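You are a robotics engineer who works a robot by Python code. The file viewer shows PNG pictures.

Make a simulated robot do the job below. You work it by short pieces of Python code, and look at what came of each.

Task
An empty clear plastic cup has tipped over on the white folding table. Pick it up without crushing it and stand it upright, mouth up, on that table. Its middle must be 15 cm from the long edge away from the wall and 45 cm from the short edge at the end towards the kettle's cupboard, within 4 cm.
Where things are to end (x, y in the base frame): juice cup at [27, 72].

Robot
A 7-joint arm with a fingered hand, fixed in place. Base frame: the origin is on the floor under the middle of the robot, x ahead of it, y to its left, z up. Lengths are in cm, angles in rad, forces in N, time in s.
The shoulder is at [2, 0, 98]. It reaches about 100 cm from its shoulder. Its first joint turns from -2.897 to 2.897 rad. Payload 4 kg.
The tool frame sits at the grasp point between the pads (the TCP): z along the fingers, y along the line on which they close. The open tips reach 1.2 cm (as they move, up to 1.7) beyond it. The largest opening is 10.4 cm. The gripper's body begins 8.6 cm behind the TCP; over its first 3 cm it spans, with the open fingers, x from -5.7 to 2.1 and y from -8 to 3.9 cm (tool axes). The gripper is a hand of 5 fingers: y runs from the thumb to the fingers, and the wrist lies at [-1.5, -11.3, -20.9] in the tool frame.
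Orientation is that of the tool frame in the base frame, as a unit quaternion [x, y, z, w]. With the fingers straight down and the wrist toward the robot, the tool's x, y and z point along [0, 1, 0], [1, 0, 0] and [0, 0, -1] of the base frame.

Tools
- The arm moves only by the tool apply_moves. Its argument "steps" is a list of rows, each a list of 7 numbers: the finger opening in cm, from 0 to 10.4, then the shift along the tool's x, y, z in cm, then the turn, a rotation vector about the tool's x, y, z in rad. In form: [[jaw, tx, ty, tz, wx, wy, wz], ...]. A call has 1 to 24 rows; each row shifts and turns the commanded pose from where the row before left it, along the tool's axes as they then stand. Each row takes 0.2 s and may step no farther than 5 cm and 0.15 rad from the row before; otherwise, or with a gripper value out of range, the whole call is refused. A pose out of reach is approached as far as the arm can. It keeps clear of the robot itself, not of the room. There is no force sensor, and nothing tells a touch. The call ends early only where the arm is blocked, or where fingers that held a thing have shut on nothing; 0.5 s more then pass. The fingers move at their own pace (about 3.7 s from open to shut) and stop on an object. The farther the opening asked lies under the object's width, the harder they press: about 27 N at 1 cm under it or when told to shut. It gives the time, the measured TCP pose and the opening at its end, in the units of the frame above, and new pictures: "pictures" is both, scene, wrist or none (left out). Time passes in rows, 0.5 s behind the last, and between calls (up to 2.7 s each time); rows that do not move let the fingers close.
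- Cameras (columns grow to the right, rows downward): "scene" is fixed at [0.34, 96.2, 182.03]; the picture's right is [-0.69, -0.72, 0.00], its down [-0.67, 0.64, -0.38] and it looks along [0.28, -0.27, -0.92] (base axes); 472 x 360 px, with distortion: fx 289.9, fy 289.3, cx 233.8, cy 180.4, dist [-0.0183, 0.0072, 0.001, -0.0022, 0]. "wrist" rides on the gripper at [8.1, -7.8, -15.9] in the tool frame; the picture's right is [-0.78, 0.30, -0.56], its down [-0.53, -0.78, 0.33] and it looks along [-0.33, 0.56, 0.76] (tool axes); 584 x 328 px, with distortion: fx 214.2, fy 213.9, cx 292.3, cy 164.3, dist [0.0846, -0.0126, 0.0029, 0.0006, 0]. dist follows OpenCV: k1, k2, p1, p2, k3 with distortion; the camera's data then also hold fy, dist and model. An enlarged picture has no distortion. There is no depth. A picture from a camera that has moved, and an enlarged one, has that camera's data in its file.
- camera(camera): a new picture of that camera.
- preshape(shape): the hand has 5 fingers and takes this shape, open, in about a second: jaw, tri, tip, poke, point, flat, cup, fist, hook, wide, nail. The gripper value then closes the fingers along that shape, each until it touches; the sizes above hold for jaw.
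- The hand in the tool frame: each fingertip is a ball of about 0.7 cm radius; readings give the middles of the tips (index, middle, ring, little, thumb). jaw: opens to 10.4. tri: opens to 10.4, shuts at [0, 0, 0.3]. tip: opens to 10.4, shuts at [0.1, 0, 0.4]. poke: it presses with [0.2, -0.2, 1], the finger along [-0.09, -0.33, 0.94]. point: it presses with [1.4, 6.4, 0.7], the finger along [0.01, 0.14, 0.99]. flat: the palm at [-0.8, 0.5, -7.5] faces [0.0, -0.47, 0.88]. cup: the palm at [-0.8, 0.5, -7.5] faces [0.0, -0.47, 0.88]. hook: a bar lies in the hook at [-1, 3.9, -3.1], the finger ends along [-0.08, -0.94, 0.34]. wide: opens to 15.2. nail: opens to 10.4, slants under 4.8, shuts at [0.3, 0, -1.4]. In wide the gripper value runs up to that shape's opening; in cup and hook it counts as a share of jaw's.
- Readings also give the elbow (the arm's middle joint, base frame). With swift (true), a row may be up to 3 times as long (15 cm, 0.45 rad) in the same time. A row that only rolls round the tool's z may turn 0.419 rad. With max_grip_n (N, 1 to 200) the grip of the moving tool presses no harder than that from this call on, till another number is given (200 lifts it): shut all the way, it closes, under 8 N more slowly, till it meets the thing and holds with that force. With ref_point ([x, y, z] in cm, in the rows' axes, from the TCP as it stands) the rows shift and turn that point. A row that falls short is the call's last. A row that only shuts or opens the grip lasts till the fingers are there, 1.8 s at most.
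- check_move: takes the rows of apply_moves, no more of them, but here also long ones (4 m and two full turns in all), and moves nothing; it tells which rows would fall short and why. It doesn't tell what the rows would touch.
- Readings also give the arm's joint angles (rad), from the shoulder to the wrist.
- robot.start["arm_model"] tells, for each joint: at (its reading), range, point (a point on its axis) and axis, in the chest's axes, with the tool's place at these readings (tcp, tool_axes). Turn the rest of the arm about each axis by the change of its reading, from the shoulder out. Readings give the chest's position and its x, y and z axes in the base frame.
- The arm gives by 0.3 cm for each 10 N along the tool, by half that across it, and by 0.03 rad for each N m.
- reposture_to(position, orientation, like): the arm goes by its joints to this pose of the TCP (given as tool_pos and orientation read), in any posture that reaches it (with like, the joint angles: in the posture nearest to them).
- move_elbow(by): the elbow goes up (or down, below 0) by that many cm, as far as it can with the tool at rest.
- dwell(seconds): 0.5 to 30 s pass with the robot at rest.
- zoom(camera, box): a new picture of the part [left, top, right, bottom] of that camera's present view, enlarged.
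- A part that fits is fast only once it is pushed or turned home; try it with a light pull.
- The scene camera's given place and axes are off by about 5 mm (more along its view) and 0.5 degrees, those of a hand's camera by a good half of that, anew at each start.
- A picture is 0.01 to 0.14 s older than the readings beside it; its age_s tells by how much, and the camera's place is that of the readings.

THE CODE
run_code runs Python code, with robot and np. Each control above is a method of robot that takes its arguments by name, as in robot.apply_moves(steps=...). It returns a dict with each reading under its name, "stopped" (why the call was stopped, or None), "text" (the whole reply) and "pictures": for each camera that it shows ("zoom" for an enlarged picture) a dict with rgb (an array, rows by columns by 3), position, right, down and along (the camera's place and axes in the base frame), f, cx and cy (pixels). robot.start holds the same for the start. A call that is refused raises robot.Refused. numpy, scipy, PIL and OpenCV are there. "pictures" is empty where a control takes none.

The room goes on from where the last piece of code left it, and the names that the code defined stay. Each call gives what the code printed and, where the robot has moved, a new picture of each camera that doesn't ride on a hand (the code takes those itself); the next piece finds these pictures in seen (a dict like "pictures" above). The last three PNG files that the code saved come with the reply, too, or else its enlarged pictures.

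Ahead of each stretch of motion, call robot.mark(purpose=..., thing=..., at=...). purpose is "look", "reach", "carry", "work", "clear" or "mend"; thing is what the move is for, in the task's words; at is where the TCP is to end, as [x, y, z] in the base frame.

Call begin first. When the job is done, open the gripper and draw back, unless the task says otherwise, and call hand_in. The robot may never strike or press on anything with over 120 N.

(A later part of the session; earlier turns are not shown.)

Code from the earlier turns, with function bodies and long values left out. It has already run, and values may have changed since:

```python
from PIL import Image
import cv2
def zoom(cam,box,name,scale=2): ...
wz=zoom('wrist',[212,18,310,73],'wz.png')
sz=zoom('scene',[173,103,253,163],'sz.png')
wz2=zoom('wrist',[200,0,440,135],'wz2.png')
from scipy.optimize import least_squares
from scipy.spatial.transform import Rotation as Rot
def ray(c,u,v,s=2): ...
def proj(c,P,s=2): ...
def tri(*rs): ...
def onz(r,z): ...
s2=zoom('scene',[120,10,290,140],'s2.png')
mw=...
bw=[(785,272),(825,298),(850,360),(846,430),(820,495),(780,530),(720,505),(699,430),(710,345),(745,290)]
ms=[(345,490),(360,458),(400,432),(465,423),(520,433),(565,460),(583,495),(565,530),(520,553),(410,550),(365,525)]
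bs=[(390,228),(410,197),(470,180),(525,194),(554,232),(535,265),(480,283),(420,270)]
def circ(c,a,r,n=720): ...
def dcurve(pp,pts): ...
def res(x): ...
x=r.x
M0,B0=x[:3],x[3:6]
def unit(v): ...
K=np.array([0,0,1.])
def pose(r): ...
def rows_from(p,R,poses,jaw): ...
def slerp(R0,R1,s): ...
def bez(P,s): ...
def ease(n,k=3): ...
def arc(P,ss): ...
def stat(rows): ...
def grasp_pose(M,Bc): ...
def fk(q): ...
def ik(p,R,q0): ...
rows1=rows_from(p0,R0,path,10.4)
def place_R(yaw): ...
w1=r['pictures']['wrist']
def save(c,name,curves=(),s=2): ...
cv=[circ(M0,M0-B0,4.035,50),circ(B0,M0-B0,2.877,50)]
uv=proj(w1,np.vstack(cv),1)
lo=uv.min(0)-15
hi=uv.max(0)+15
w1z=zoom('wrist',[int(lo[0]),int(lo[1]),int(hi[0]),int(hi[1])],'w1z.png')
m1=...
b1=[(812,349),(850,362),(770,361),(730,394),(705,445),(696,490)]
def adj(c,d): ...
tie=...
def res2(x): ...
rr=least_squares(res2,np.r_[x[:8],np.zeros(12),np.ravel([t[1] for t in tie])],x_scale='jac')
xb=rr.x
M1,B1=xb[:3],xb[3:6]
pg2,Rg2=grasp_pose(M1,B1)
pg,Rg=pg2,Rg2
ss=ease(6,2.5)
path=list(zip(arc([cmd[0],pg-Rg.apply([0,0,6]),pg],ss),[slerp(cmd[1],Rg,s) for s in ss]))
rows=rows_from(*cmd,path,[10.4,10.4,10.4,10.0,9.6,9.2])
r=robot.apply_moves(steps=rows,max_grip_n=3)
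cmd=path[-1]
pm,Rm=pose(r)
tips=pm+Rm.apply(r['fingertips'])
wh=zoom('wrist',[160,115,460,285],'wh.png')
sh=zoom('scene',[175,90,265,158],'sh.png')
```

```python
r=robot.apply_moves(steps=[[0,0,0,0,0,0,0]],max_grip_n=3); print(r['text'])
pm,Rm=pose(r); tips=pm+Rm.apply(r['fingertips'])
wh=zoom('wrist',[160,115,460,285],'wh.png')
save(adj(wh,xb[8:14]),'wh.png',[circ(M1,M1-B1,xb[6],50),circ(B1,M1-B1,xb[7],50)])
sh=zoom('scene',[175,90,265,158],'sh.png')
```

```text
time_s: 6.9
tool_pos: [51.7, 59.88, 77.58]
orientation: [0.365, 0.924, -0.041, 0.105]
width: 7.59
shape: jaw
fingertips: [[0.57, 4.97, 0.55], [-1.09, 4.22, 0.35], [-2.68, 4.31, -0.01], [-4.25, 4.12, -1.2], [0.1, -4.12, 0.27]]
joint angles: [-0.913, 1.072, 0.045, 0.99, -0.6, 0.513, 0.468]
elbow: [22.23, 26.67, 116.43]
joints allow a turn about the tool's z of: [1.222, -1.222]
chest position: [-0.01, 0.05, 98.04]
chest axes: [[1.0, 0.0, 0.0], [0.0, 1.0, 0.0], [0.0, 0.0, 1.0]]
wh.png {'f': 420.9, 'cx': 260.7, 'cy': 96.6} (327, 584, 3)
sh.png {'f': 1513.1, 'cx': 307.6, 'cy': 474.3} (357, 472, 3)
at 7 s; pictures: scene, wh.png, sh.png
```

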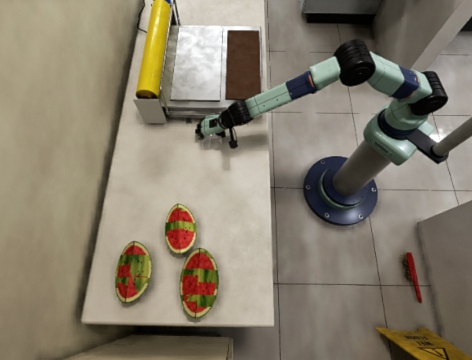

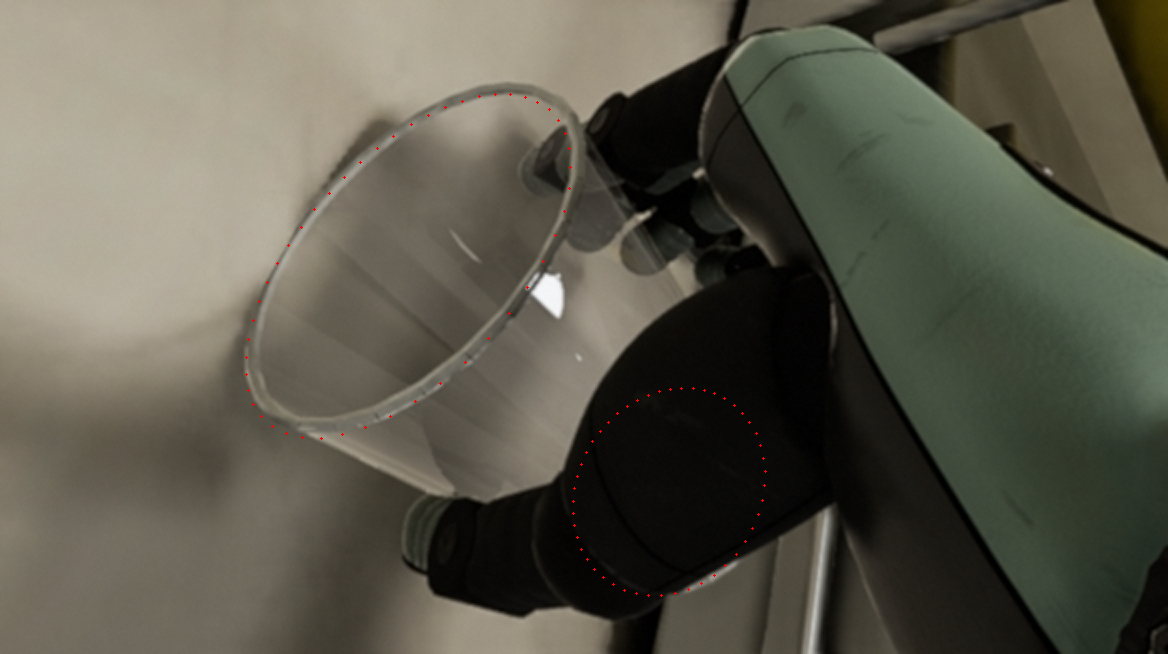

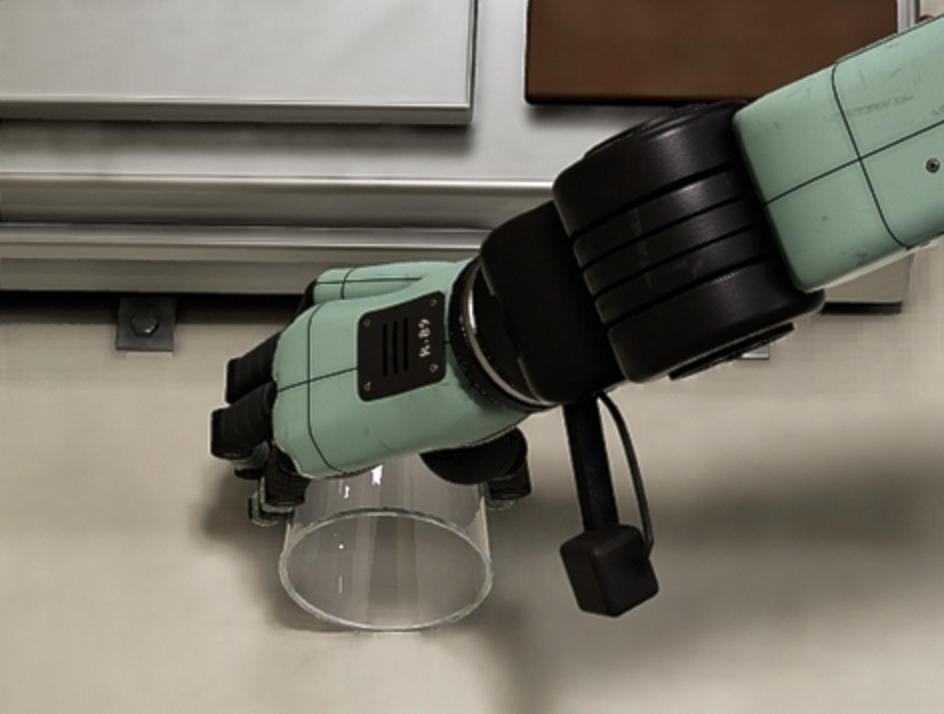

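```python
ZT=74.05
Mt=Rm.inv().apply(M1-pm)+[0,.2,0]; Bt=Rm.inv().apply(B1-pm)+[0,.1,0]; print(Mt,Bt)
qg=np.array(r['joint angles'])
def ik3(p,R,q0,q3):
    f=lambda q:np.r_[fk(q)[0]-p,30*(fk(q)[1].inv()*R).as_rotvec(),10*(q[2]-q3)]
    return least_squares(f,q0).x
qg=ik3(*cmd,qg,qg[2])
for yaw in (125,115,105,95):
    Rp=place_R(np.radians(yaw)); ph=np.array([27,72,ZT+3])-Rp.apply(Bt)
    print(yaw,ik3(ph,Rp,np.array([-1.09,.99,.15,1.56,.07,-.71,1.19]),0.1))
Rp=place_R(np.radians(112)); ph=np.array([27,72,ZT+3])-Rp.apply(Bt)
qp=ik3(ph,Rp,np.array([-1.09,.99,.15,1.56,.07,-.71,1.19]),0.1)
n=20; ss=ease(n,3)
P=arc([cmd[0],cmd[0]+[-1.5,1.5,13],ph+[4,-2,7],ph],ss)
sr=np.r_[0,0,0,ease(n-3,3)]
path=[]
for p,s in zip(P,sr):
    q=qg+(qp-qg)*s
    def f(v): q[[0,1,3]]=v; return fk(q)[0]-p
    f(least_squares(f,q[[0,1,3]]).x); R=fk(q)[1]; path.append((p,R))
    cup=np.vstack([circ(p+R.apply(Bt),R.apply(Mt-Bt),3,40),circ(p+R.apply(Mt),R.apply(Mt-Bt),4.15,40)])
    print(p,q,'low',round(cup[:,2].min()-ZT,1),'to bolts line',round(((cup-[66.56,60.97,0])@unit([-.711,.703,0])).min(),1))
path[-1]=(ph,Rp)
rows=rows_from(*cmd,path,0); stat(rows)
print(robot.check_move(steps=rows)['text'])
```

```text
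[ 3.736  0.267 -1.498] [-7.052  0.176  2.098]
125 [-1.     0.989  0.1    1.462 -0.695 -0.675  1.731]
115 [-1.062  0.959  0.1    1.532 -0.306 -0.656  1.475]
105 [-1.134  0.945  0.1    1.565  0.084 -0.679  1.231]
95 [-1.21   0.946  0.1    1.562  0.447 -0.735  1.019]
[51.776 59.904 78.074] [-0.914  1.063  0.045  0.996 -0.602  0.514  0.471] low 0.5 to bolts line 2.1
[51.562 60.07  79.163] [-0.918  1.043  0.045  1.006 -0.602  0.514  0.471] low 1.6 to bolts line 2.4
[51.02  60.42  80.825] [-0.926  1.011  0.045  1.023 -0.602  0.514  0.471] low 3.3 to bolts line 3.0
[50.14  60.925 82.524] [-0.933  0.973  0.046  1.054 -0.596  0.495  0.486] low 4.9 to bolts line 4.0
[49.    61.536 84.024] [-0.937  0.932  0.048  1.1   -0.579  0.448  0.523] low 6.0 to bolts line 5.1
[47.656 62.228 85.302] [-0.936  0.889  0.051  1.158 -0.553  0.375  0.581] low 6.7 to bolts line 6.4
[46.157 62.978 86.359] [-0.935  0.852  0.055  1.217 -0.525  0.294  0.645] low 7.2 to bolts line 7.9
[44.55  63.767 87.206] [-0.938  0.822  0.059  1.272 -0.496  0.212  0.71 ] low 7.4 to bolts line 9.6
[42.866 64.582 87.859] [-0.942  0.799  0.063  1.322 -0.467  0.131  0.774] low 7.6 to bolts line 11.4
[41.13  65.413 88.332] [-0.949  0.784  0.067  1.368 -0.438  0.05   0.839] low 7.6 to bolts line 13.4
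[39.361 66.254 88.635] [-0.957  0.775  0.071  1.409 -0.409 -0.032  0.903] low 7.5 to bolts line 15.5
[37.574 67.098 88.773] [-0.968  0.773  0.074  1.445 -0.38  -0.113  0.967] low 7.4 to bolts line 17.7
[35.781 67.942 88.745] [-0.981  0.778  0.078  1.477 -0.351 -0.195  1.032] low 7.1 to bolts line 20.0
[33.996 68.779 88.545] [-0.996  0.79   0.082  1.504 -0.323 -0.276  1.096] low 6.7 to bolts line 22.3
[32.237 69.603 88.156] [-1.014  0.809  0.086  1.525 -0.294 -0.357  1.161] low 6.3 to bolts line 24.7
[30.53  70.404 87.549] [-1.032  0.836  0.09   1.54  -0.265 -0.439  1.225] low 5.7 to bolts line 27.1
[28.922 71.162 86.677] [-1.052  0.871  0.094  1.548 -0.236 -0.52   1.29 ] low 4.9 to bolts line 29.4
[27.635 71.777 85.611] [-1.069  0.911  0.097  1.55  -0.21  -0.593  1.348] low 4.0 to bolts line 31.2
[26.957 72.107 84.78 ] [-1.079  0.94   0.099  1.547 -0.194 -0.64   1.384] low 3.3 to bolts line 31.6
[26.72  72.224 84.401] [-1.083  0.953  0.1    1.546 -0.187 -0.659  1.399] low 3.0 to bolts line 31.8
20 rows; max step 1.9816578130541835 0.11050152903048649
every row is in reach
fingertips at the last pose, as now bent (base frame): [[31.1, 74.8, 84.8], [30.6, 73.9, 83.2], [31.1, 73.1, 81.8], [31.5, 71.5, 80.8], [22.7, 71.0, 84.4]]
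at 7 s; pictures: scene
```

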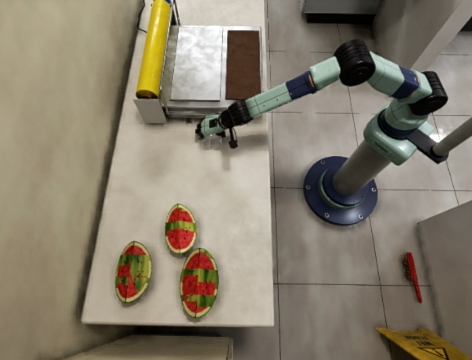

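```python
robot.mark(purpose='carry',thing='clear plastic cup',at=[float(v) for v in ph-[0,0,3]])
r=robot.apply_moves(steps=rows[:3]); print(r['text']); cmd=path[2]
pm,Rm=pose(r)
def cupcurves(): 
    M=pm+Rm.apply(Mt); B=pm+Rm.apply(Bt); return [circ(M,M-B,xb[6],50),circ(B,M-B,xb[7],50)]
wh=zoom('wrist',[160,115,460,285],'wh.png'); save(adj(wh,xb[8:14]),'wh.png',cupcurves())
sh=zoom('scene',[175,90,265,158],'sh.png'); save(adj(sh,xb[14:20]),'sh.png',cupcurves())
```

```text
time_s: 8.0
tool_pos: [51.06, 60.42, 80.86]
orientation: [0.362, 0.925, -0.028, 0.11]
width: 7.59
shape: jaw
fingertips: [[0.59, 5.39, 0.38], [-1.09, 4.22, 0.35], [-2.68, 4.31, -0.01], [-4.25, 4.12, -1.2], [0.1, -4.12, 0.27]]
joint angles: [-0.929, 1.012, 0.04, 1.021, -0.602, 0.515, 0.473]
elbow: [21.18, 26.02, 118.16]
joints allow a turn about the tool's z of: [1.222, -1.222]
chest position: [-0.01, 0.05, 98.04]
chest axes: [[1.0, 0.0, 0.0], [0.0, 1.0, 0.0], [0.0, 0.0, 1.0]]
wh.png {'f': 420.9, 'cx': 260.7, 'cy': 96.6} (327, 584, 3)
sh.png {'f': 1513.1, 'cx': 307.6, 'cy': 474.3} (357, 472, 3)
at 8 s; pictures: scene, wh.png, sh.png
```

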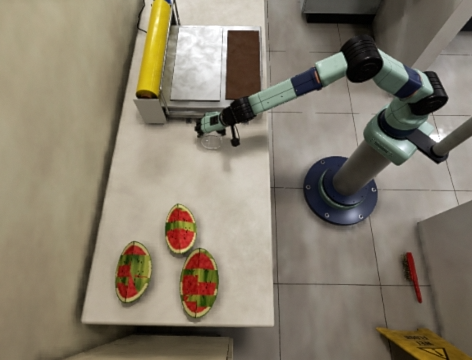

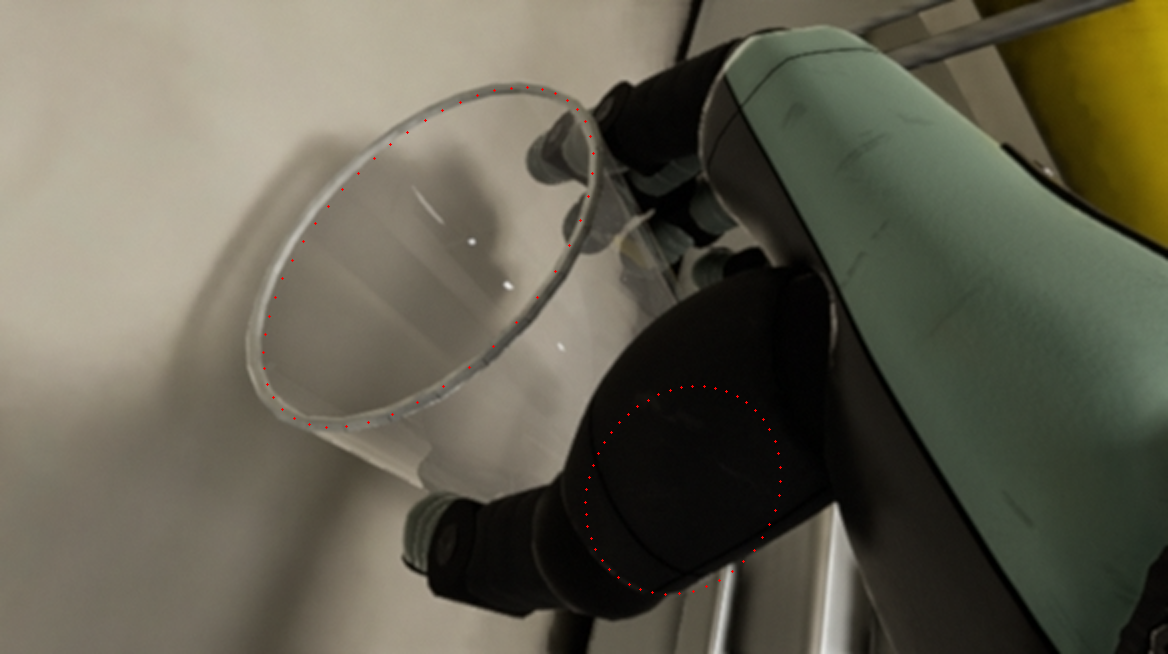

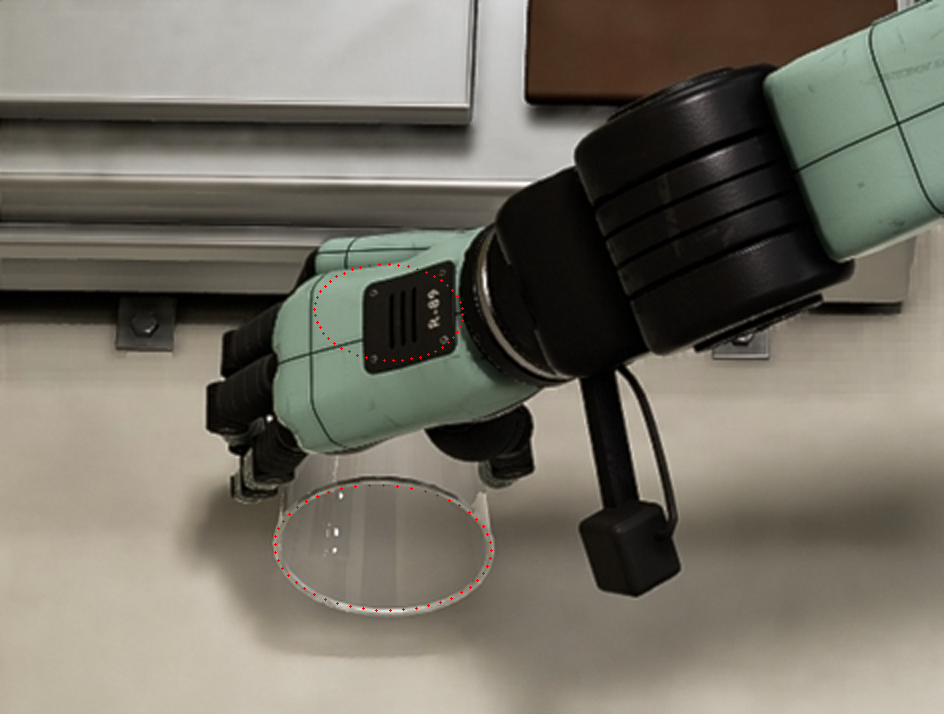

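```python
mw_=[(515,87),(565,98),(592,135),(595,185),(580,245),(540,305),(490,357),(440,392),(390,416),(330,428),(285,416),(258,385),(253,340),(268,288),(300,232),(350,170),(410,122),(465,96)]
ms_=[(276,545),(290,512),(330,487),(385,479),(440,489),(478,515),(492,548),(478,582),(440,605),(385,613),(330,604),(292,580)]
LC=np.linalg.norm(M1-B1)
def fitcup(obs,M,a):
    def f(v):
        M=v[:3]; a=unit(v[3:6]); o=[[10*(np.linalg.norm(v[3:6])-1)]]
        for k,c,m,b in obs:
            c=adj(c,xb[8:14] if k=='w' else xb[14:20]); off=v[6:9] if k=='s' else 0
            if m: o.append(dcurve(proj(c,circ(M+off,a,xb[6],240)),m)/2.5)
            if b: o.append(dcurve(proj(c,circ(M+off-a*LC,a,xb[7],240)),b)/2.5)
        o.append(v[6:9]/.2)
        return np.concatenate(o)
    s=least_squares(f,np.r_[M,a,0,0,0]); v=s.x; print('res',np.abs(s.fun).max(),'off',v[6:]); return v[:3],unit(v[3:6])
M,a=fitcup([('w',wh,mw_,None),('s',sh,ms_,None)],pm+Rm.apply(Mt),Rm.apply(unit(Mt-Bt)))
at=Rm.inv().apply(a); print(M,a,'tool:',Rm.inv().apply(M-pm),at,np.degrees(np.arctan2(-at[2],at[0])),'base',M-a*LC)
wh=zoom('wrist',[160,115,460,285],'wh.png'); save(adj(wh,xb[8:14]),'wh.png',[circ(M,a,xb[6],50),circ(M-a*LC,a,xb[7],50)])
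```

```text
res 1.123209469315484 off [ 0.055 -0.03   0.051]
[48.154 63.307 81.597] [-0.724  0.675  0.142] tool: [ 3.825  0.181 -1.63 ] [ 0.933  0.011 -0.36 ] 21.107264905479017 base [56.387 55.63  79.978]
wh.png {'f': 420.9, 'cx': 260.7, 'cy': 96.6} (327, 584, 3)
at 8 s; pictures: wh.png
```

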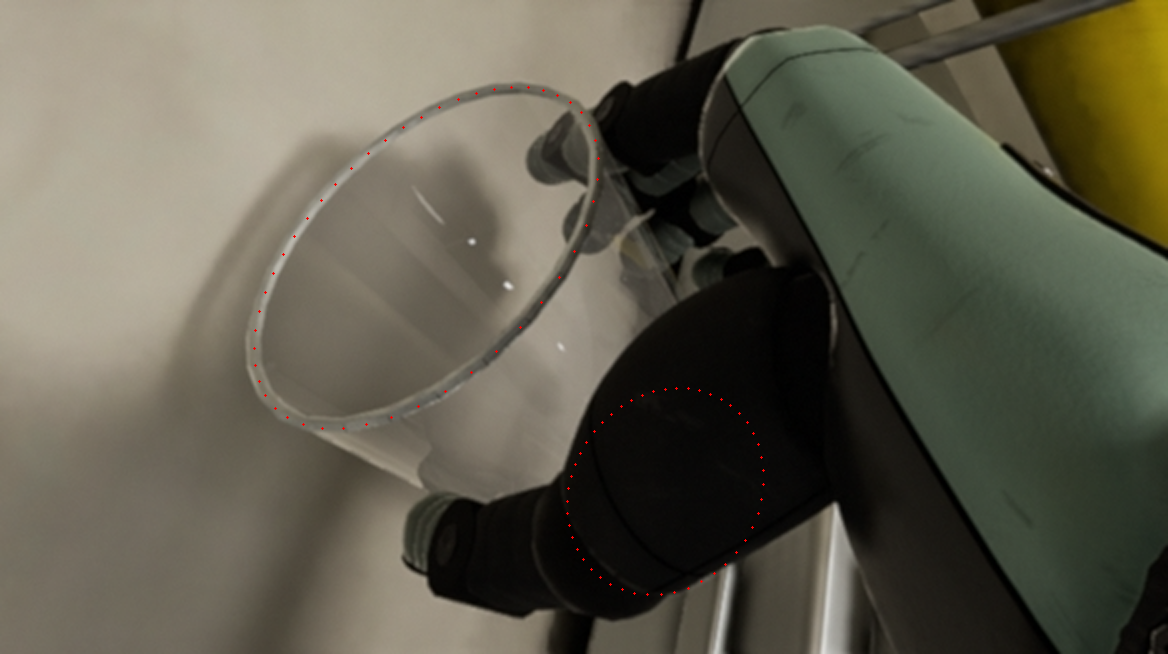

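```python
Mt=Rm.inv().apply(M-pm); Bt=Mt-at*LC
def upright(R,at):
    aw=R.apply(at); ax=np.cross(aw,K); return Rot.from_rotvec(unit(ax)*np.arcsin(np.linalg.norm(ax)))*R
Rp2=upright(Rp,at); dR=(Rp.inv()*Rp2).as_rotvec(); ph2=np.array([27,72,ZT+2.5])-Rp2.apply(Bt)
path2=[(p+(ph2-ph)*s,R*Rot.from_rotvec(dR*s)) for (p,R),s in zip(path[3:],sr[3:])]
path2=[(cmd[0]*.6+path2[0][0]*.4,slerp(cmd[1],path2[0][1],.3))]+path2
rows=rows_from(*cmd,path2,0); stat(rows)
robot.mark(purpose='carry',thing='clear plastic cup',at=[float(v) for v in ph2-[0,0,2.5]])
r=robot.apply_moves(steps=rows); print(r['text']); cmd=path2[-1]
pm,Rm=pose(r); print(pm-cmd[0],(cmd[1].inv()*Rm).as_rotvec())
wh=zoom('wrist',[160,115,460,285],'wh.png'); save(adj(wh,xb[8:14]),'wh.png',cupcurves())
u,v=proj(seen['scene'],pm,1)[0]
sh=zoom('scene',[int(u-40),int(v-32),int(u+40),int(v+28)],'sh.png'); save(adj(sh,xb[14:20]),'sh.png',cupcurves())
```

```text
18 rows; max step 1.9903478695922063 0.10811927805796544
time_s: 12.2
tool_pos: [26.89, 72.14, 83.76]
orientation: [0.459, 0.685, 0.318, -0.468]
width: 6.45
shape: jaw
fingertips: [[0.58, 4.84, 0.35], [-1.09, 3.56, 0.33], [-2.73, 3.91, 0.05], [-4.2, 3.9, -1.11], [0.0, -3.5, 0.29]]
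joint angles: [-0.96, 0.972, 0.278, 1.543, -0.141, -0.613, 1.185]
elbow: [19.99, 25.71, 119.26]
joints allow a turn about the tool's z of: [3.142, -6.283]
chest position: [-0.01, 0.05, 98.04]
chest axes: [[1.0, 0.0, 0.0], [0.0, 1.0, 0.0], [0.0, 0.0, 1.0]]
[ 0.067  0.057 -0.005] [0.004 0.    0.004]
wh.png {'f': 420.9, 'cx': 260.7, 'cy': 96.6} (327, 584, 3)
sh.png {'f': 1709.6, 'cx': 258.0, 'cy': 121.7} (357, 472, 3)
at 13 s; pictures: scene, wh.png, sh.png
```

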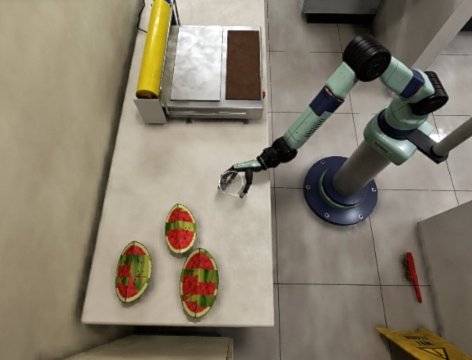

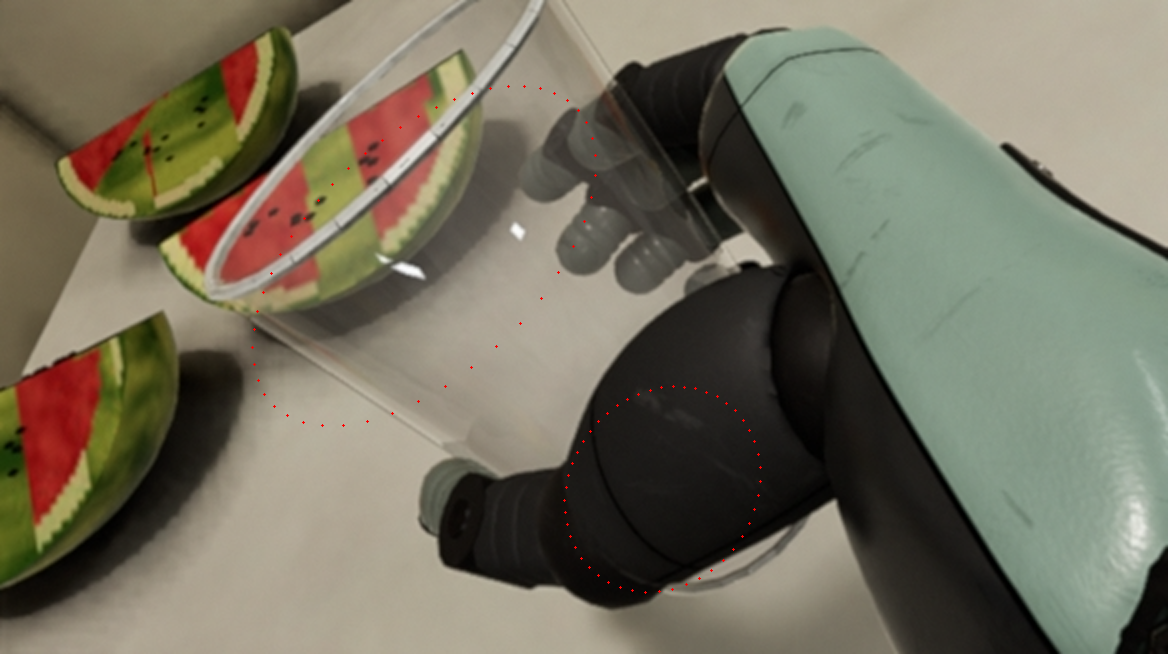

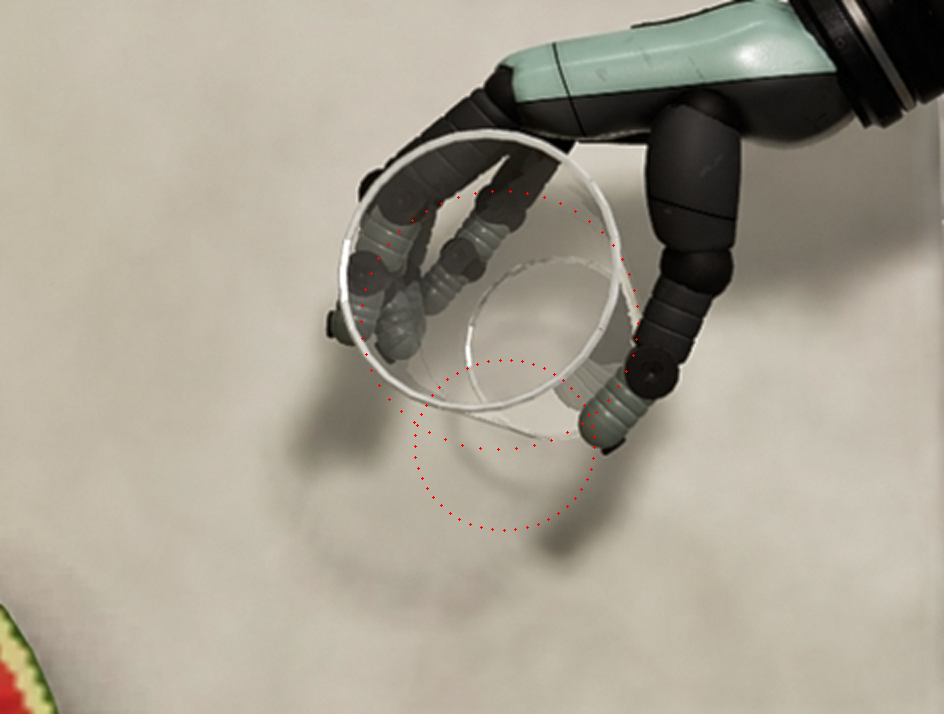

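```python
wh=zoom('wrist',[140,90,480,282],'wh.png')
sh=zoom('scene',[int(u-40),int(v-32),int(u+40),int(v+28)],'sh.png')
```

```text
wh.png {'f': 372.0, 'cx': 264.9, 'cy': 128.2} (327, 584, 3)
sh.png {'f': 1709.6, 'cx': 258.0, 'cy': 121.7} (357, 472, 3)
at 13 s; pictures: wh.png, sh.png
```

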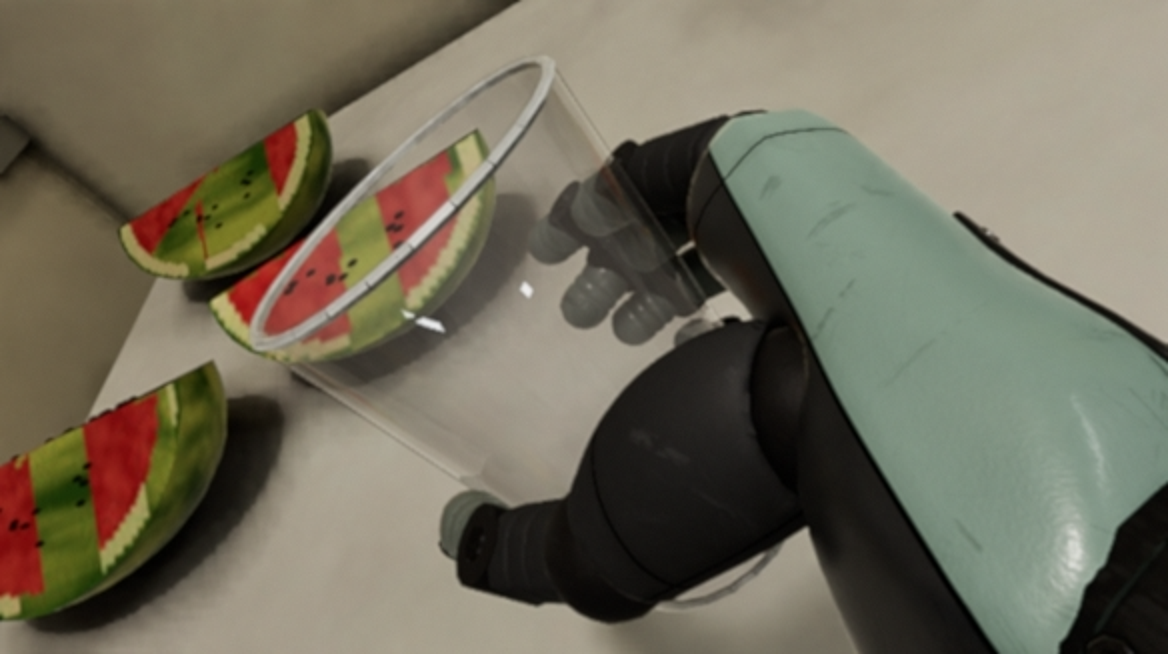

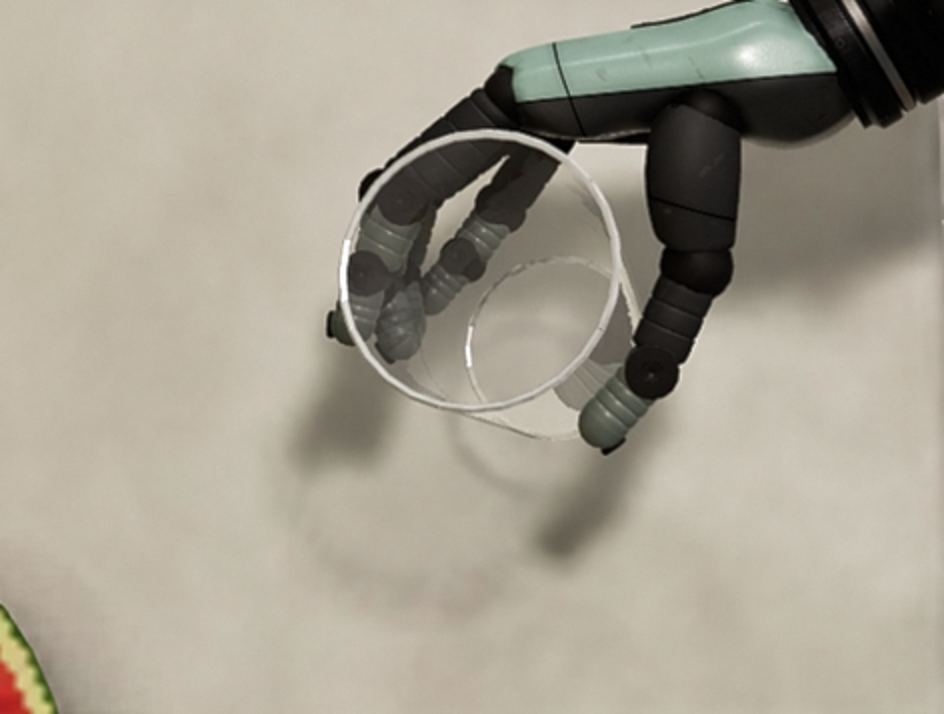

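```python
mw_=[(540,61),(548,72),(533,110),(490,168),(448,210),(410,246),(368,283),(325,318),(285,340),(260,338),(263,310),(290,270),(330,223),(380,172),(430,126),(480,89),(515,68)]
bw_=[(668,607),(700,602),(735,587),(760,567),(776,548)]
ms_=[(484,133),(535,141),(580,171),(608,215),(617,265),(606,320),(572,370),(525,399),(475,408),(420,396),(378,367),(350,320),(344,265),(358,210),(390,168),(435,141)]
bs_=[(468,350),(476,312),(500,280),(530,264),(565,259),(598,268),(476,388),(540,437),(570,438)]
M,a=fitcup([('w',wh,mw_,bw_),('s',sh,ms_,bs_)],pm+Rm.apply(Mt)+[1,0,2],unit([.1,.1,1]))
at=Rm.inv().apply(a); print(M,a,np.degrees(np.arccos(a[2])),'tool:',Rm.inv().apply(M-pm),at,np.degrees(np.arctan2(-at[2],at[0])),'base',M-a*LC)
Mt=Rm.inv().apply(M-pm); Bt=Mt-at*LC; print(Bt)
save(adj(wh,xb[8:14]),'wh.png',cupcurves()); save(adj(sh,xb[14:20]),'sh.png',cupcurves())
for t in r['fingertips']:
    d=np.array(t)-Bt; h=d@at; print('tip h',round(h,2),'gap',round(np.linalg.norm(d-h*at)-(3+1.15*h/LC)-.7,2),d-h*at)
R3=upright(Rm,at); p3=np.array([27,72,ZT])-R3.apply(Bt)
print(p3,(Rm.inv()*R3).as_rotvec())
for nm,t in dict(wrist=[-1.5,-11.3,-20.9],c1=[-5.8,7.4,1.1],c2=[-5.8,5,-1],c3=[-5.8,-6.8,-12.9],c4=[-5.7,-8,-8.6],c5=[-5.7,3.9,-8.6]).items(): print(nm,p3+R3.apply(t)-[0,0,ZT])
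```

```text
res 1.2895290046413943 off [-0.101 -0.033  0.029]
[28.071 72.081 90.164] [0.039 0.253 0.967] 14.857410411990235 tool: [ 5.789  1.111 -2.767] [ 0.98   0.137 -0.142] 8.248413156602448 base [27.626 69.199 79.171]
[-5.359 -0.452 -1.151]
tip h 6.34 gap 0.7 [-0.272  4.421  2.401]
tip h 4.53 gap -0.15 [-0.167  3.39   2.124]
tip h 3.01 gap 0.28 [-0.318  3.949  1.628]
tip h 1.73 gap 0.28 [-0.535  4.115  0.286]
tip h 4.63 gap 0.15 [ 0.821 -3.684  2.099]
[26.07  73.686 79.202] [-0.049  0.223 -0.124]
wrist [22.992 50.079  5.098]
c1 [33.567 76.866  0.327]
c2 [32.063 74.055  0.295]
c3 [25.202 58.765  0.364]
c4 [22.617 62.343 -0.313]
c5 [33.608 66.602  1.322]
at 13 s; pictures: wh.png, sh.png
```

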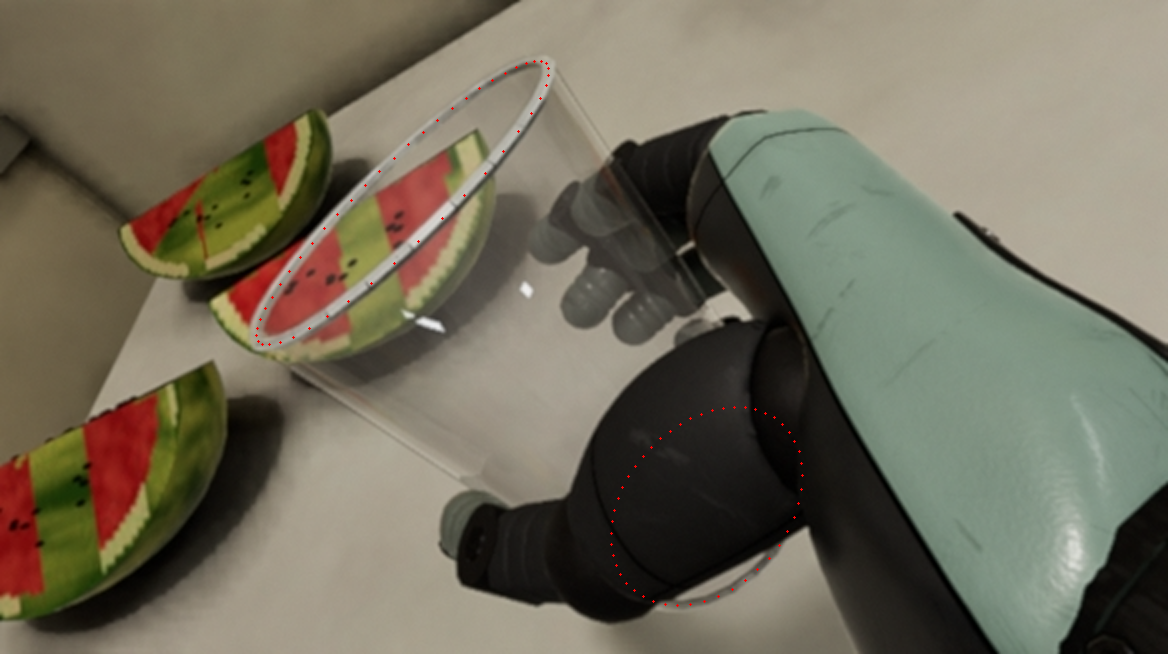

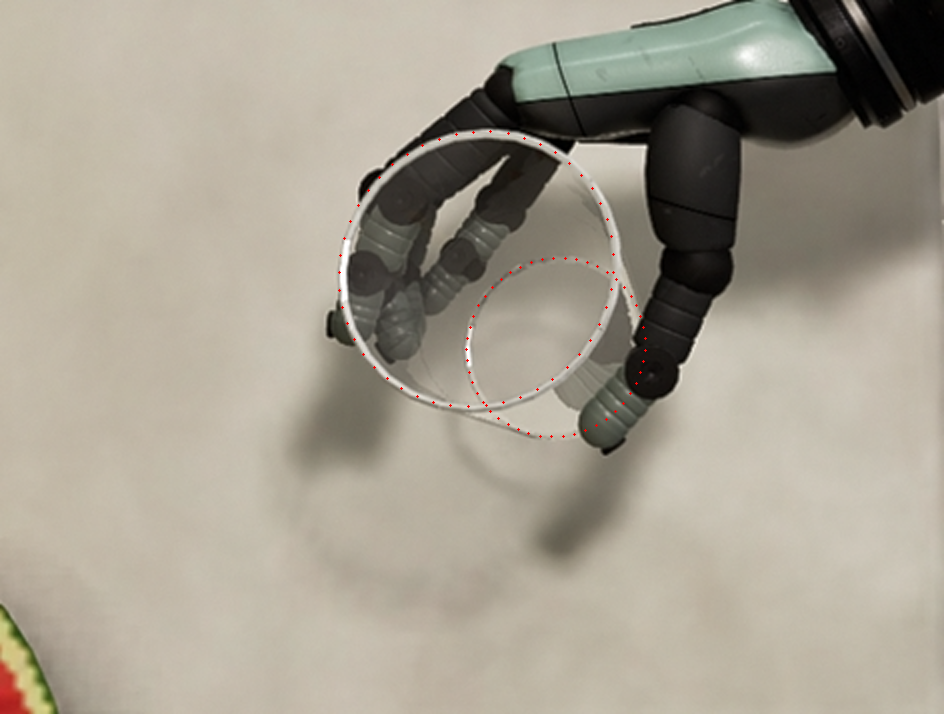

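```python
R3=slerp(cmd[1],upright(cmd[1],at),0.66); p3=np.array([27,71.9,74.25])-R3.apply(Bt)
print(p3,np.degrees(np.arccos(R3.apply(at)[2])))
for nm,t in dict(wrist=[-1.5,-11.3,-20.9],little=[-5.0,3.9,-1.1],c3=[-5.8,-6.8,-12.9],c5=[-5.7,3.9,-8.6]).items(): print(nm,p3+R3.apply(t)-[0,0,ZT])
ss=np.array([.1,.3,.53,.73,.87,.95,1]); sx=np.array([.13,.38,.65,.87,.98,1,1])
path3=[(cmd[0]+(p3-cmd[0])*[a_,a_,s],slerp(cmd[1],R3,a_)) for s,a_ in zip(ss,sx)]
rows=rows_from(*cmd,path3,0); stat(rows)
robot.mark(purpose='carry',thing='clear plastic cup',at=[float(v) for v in p3])
r=robot.apply_moves(steps=rows); print(r['text']); cmd=path3[-1]
pm,Rm=pose(r); print(pm-cmd[0],(cmd[1].inv()*Rm).as_rotvec())
wh=zoom('wrist',[140,90,480,282],'wh.png'); save(adj(wh,xb[8:14]),'wh.png',cupcurves())
u,v=proj(seen['scene'],pm,1)[0]
sh=zoom('scene',[int(u-40),int(v-34),int(u+40),int(v+26)],'sh.png'); save(adj(sh,xb[14:20]),'sh.png',cupcurves())
```

```text
[26.134 74.027 79.247] 5.005476332557483
wrist [23.011 50.513  7.221]
little [30.952 73.599  0.952]
c3 [25.182 58.751  1.728]
c5 [33.613 66.617  1.907]
7 rows; max step 1.179045991642367 0.04578798822746847
time_s: 14.3
tool_pos: [26.13, 74.13, 79.41]
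orientation: [0.414, 0.662, 0.38, -0.496]
width: 5.99
shape: jaw
fingertips: [[0.62, 4.65, 0.47], [-1.07, 3.38, 0.46], [-2.73, 3.63, -0.04], [-4.23, 4.19, -1.18], [0.05, -3.31, 0.26]]
joint angles: [-0.972, 1.176, 0.3, 1.436, -0.197, -0.867, 1.189]
elbow: [21.67, 28.94, 112.54]
joints allow a turn about the tool's z of: [3.316, -6.109]
chest position: [-0.01, 0.05, 98.04]
chest axes: [[1.0, 0.0, 0.0], [0.0, 1.0, 0.0], [0.0, 0.0, 1.0]]
[-0.004  0.103  0.163] [ 0.003 -0.001  0.002]
wh.png {'f': 372.0, 'cx': 264.9, 'cy': 128.2} (327, 584, 3)
sh.png {'f': 1711.4, 'cx': 269.9, 'cy': 80.2} (357, 472, 3)
at 14 s; pictures: scene, wh.png, sh.png
```

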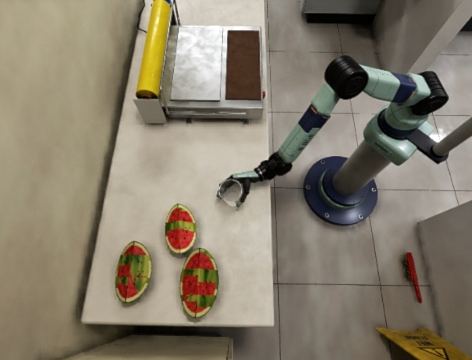

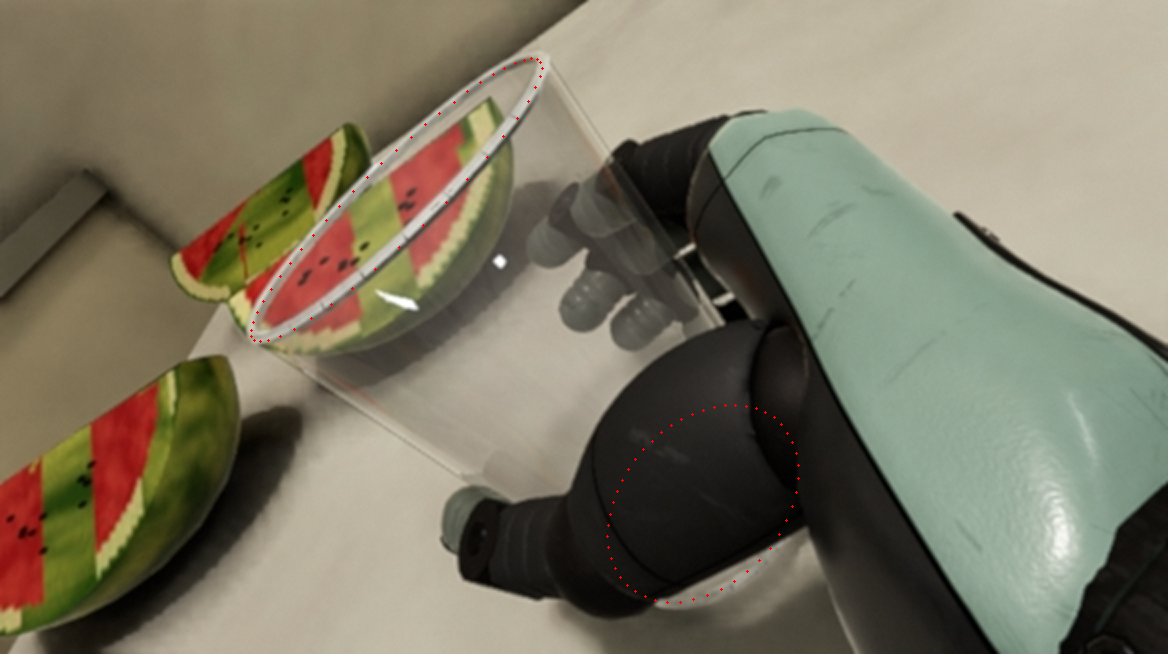

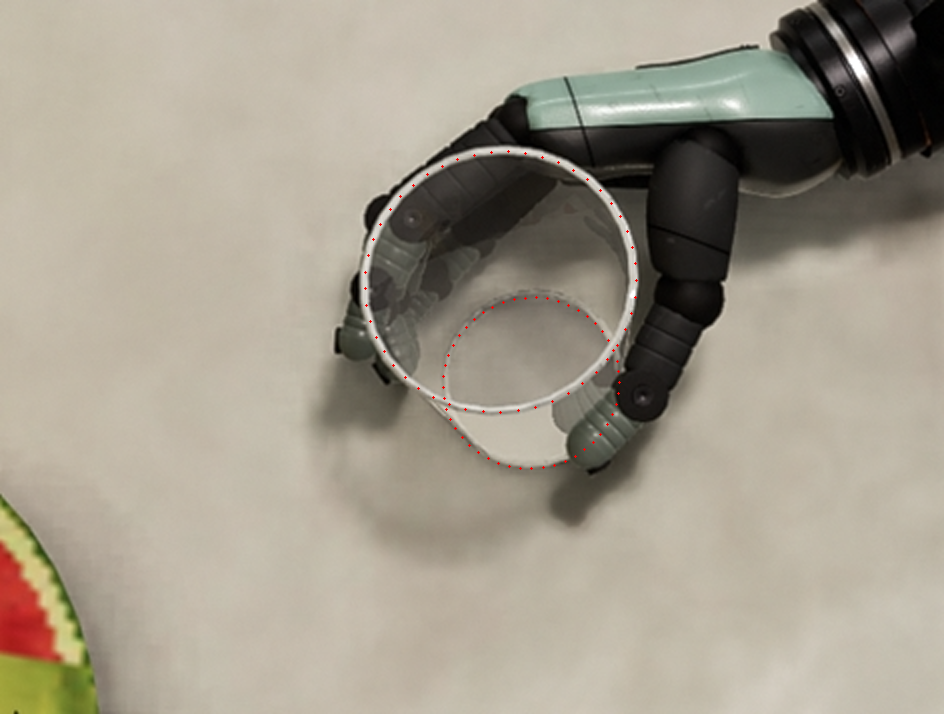

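```python
mw_=[(537,55),(546,66),(530,102),(490,152),(450,195),(410,235),(367,273),(325,306),(285,331),(258,336),(261,305),(290,263),(330,214),(380,163),(430,117),(480,79),(512,62)]
bw_=[(670,604),(710,596),(745,576),(775,547)]
ms_=[(505,150),(560,162),(605,195),(630,245),(633,295),(615,345),(575,388),(500,411),(450,405),(405,378),(375,335),(364,285),(375,230),(405,188),(450,159)]
bs_=[(446,380),(456,335),(490,302),(535,292),(580,305),(465,440),(500,463),(535,469)]
M,a=fitcup([('w',wh,mw_,bw_),('s',sh,ms_,bs_)],pm+Rm.apply(Mt),Rm.apply(at))
Bw=M-a*LC
print(M,a,np.degrees(np.arccos(a[2])),'base',Bw,'lowest',circ(Bw,a,2.95)[:,2].min())
wb=zoom('wrist',[305,225,405,281],'wb.png')
sb=zoom('scene',[int(u-22),int(v-20),int(u+26),int(v+16)],'sb.png')
```

```text
res 1.3528262034028904 off [-0.026  0.13   0.041]
[27.214 72.883 85.786] [0.015 0.093 0.996] 5.3843077089268245 base [27.048 71.829 74.464] lowest 74.18751667969237
wb.png {'f': 1278.9, 'cx': -71.7, 'cy': -351.6} (327, 584, 3)
sb.png {'f': 2848.5, 'cx': 273.1, 'cy': -4.6} (357, 472, 3)
at 14 s; pictures: wb.png, sb.png
```

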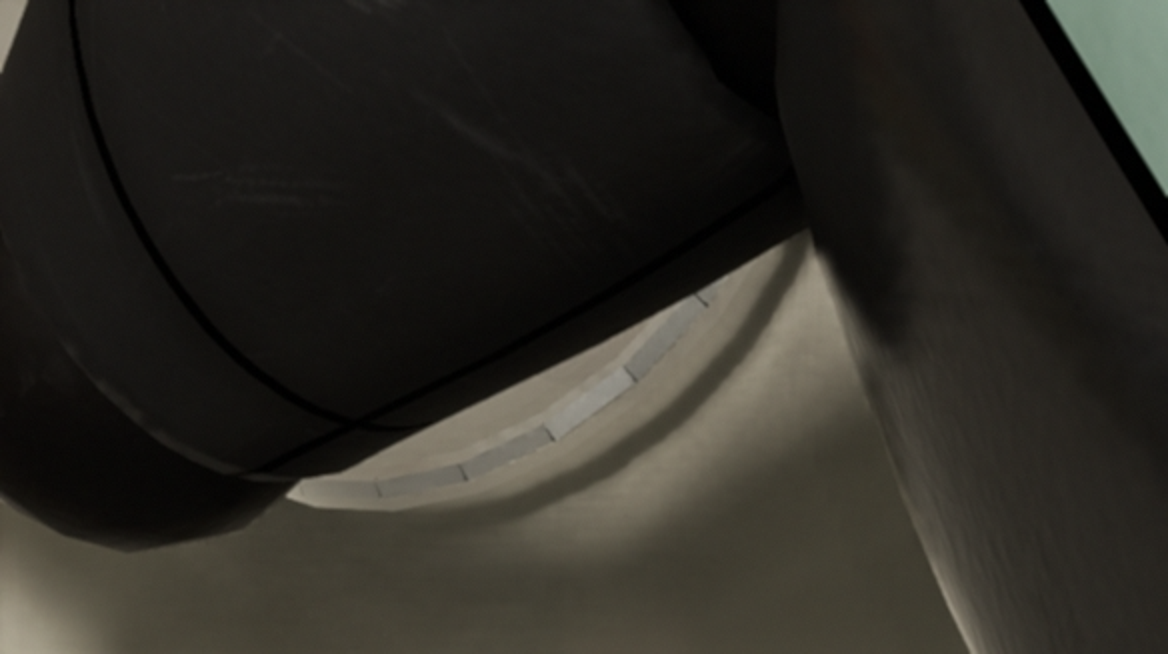

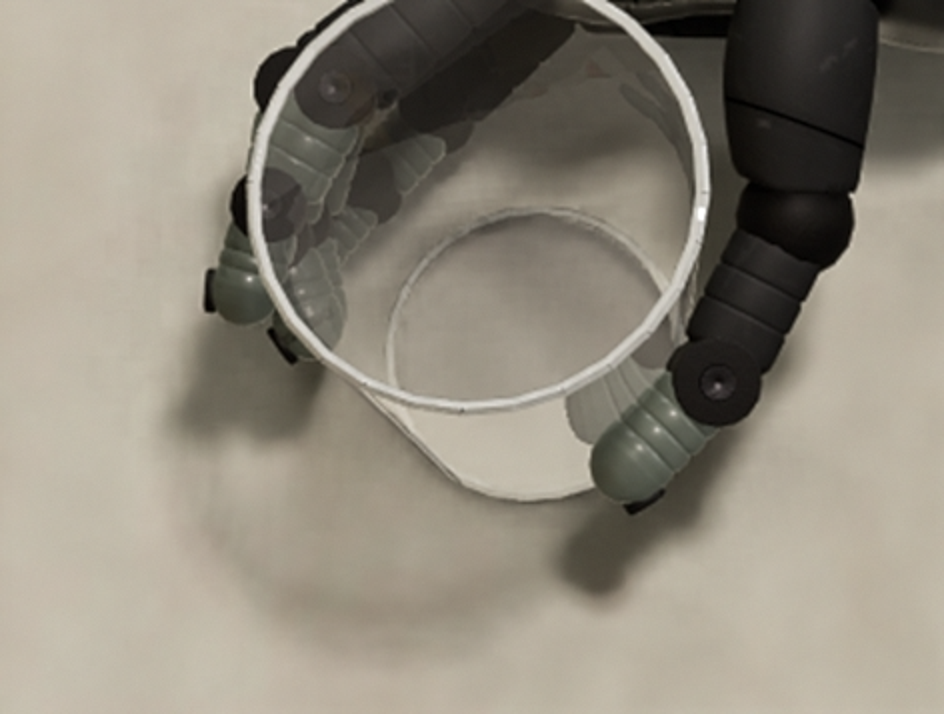

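```python
robot.mark(purpose='clear',thing='clear plastic cup',at=[float(v) for v in cmd[0]])
r=robot.apply_moves(steps=[[10.4,0,0,0,0,0,0]]); print(r['text'])
pm,Rm=pose(r)
up=[circ(np.array([27.05,71.83,74.2+LC]),K,xb[6],50),circ(np.array([27.05,71.83,74.2]),K,xb[7],50)]
wh=zoom('wrist',[140,90,480,282],'wh.png'); save(adj(wh,xb[8:14]),'wh.png',up)
sh=zoom('scene',[int(u-40),int(v-34),int(u+40),int(v+26)],'sh.png'); save(adj(sh,xb[14:20]),'sh.png',up)
```

```text
time_s: 15.6
tool_pos: [26.12, 74.01, 79.15]
orientation: [0.414, 0.662, 0.38, -0.496]
width: 10.39
shape: jaw
fingertips: [[0.55, 5.77, 0.32], [-1.03, 5.93, 0.42], [-2.72, 6.02, 0.1], [-4.34, 5.64, -1.92], [0.03, -5.99, 0.18]]
joint angles: [-0.972, 1.178, 0.3, 1.436, -0.197, -0.867, 1.189]
elbow: [21.97, 29.08, 112.44]
joints allow a turn about the tool's z of: [3.316, -6.109]
chest position: [-0.01, 0.05, 98.04]
chest axes: [[1.0, 0.0, 0.0], [0.0, 1.0, 0.0], [0.0, 0.0, 1.0]]
wh.png {'f': 372.0, 'cx': 264.9, 'cy': 128.2} (327, 584, 3)
sh.png {'f': 1711.4, 'cx': 269.9, 'cy': 80.2} (357, 472, 3)
at 16 s; pictures: scene, wh.png, sh.png
```

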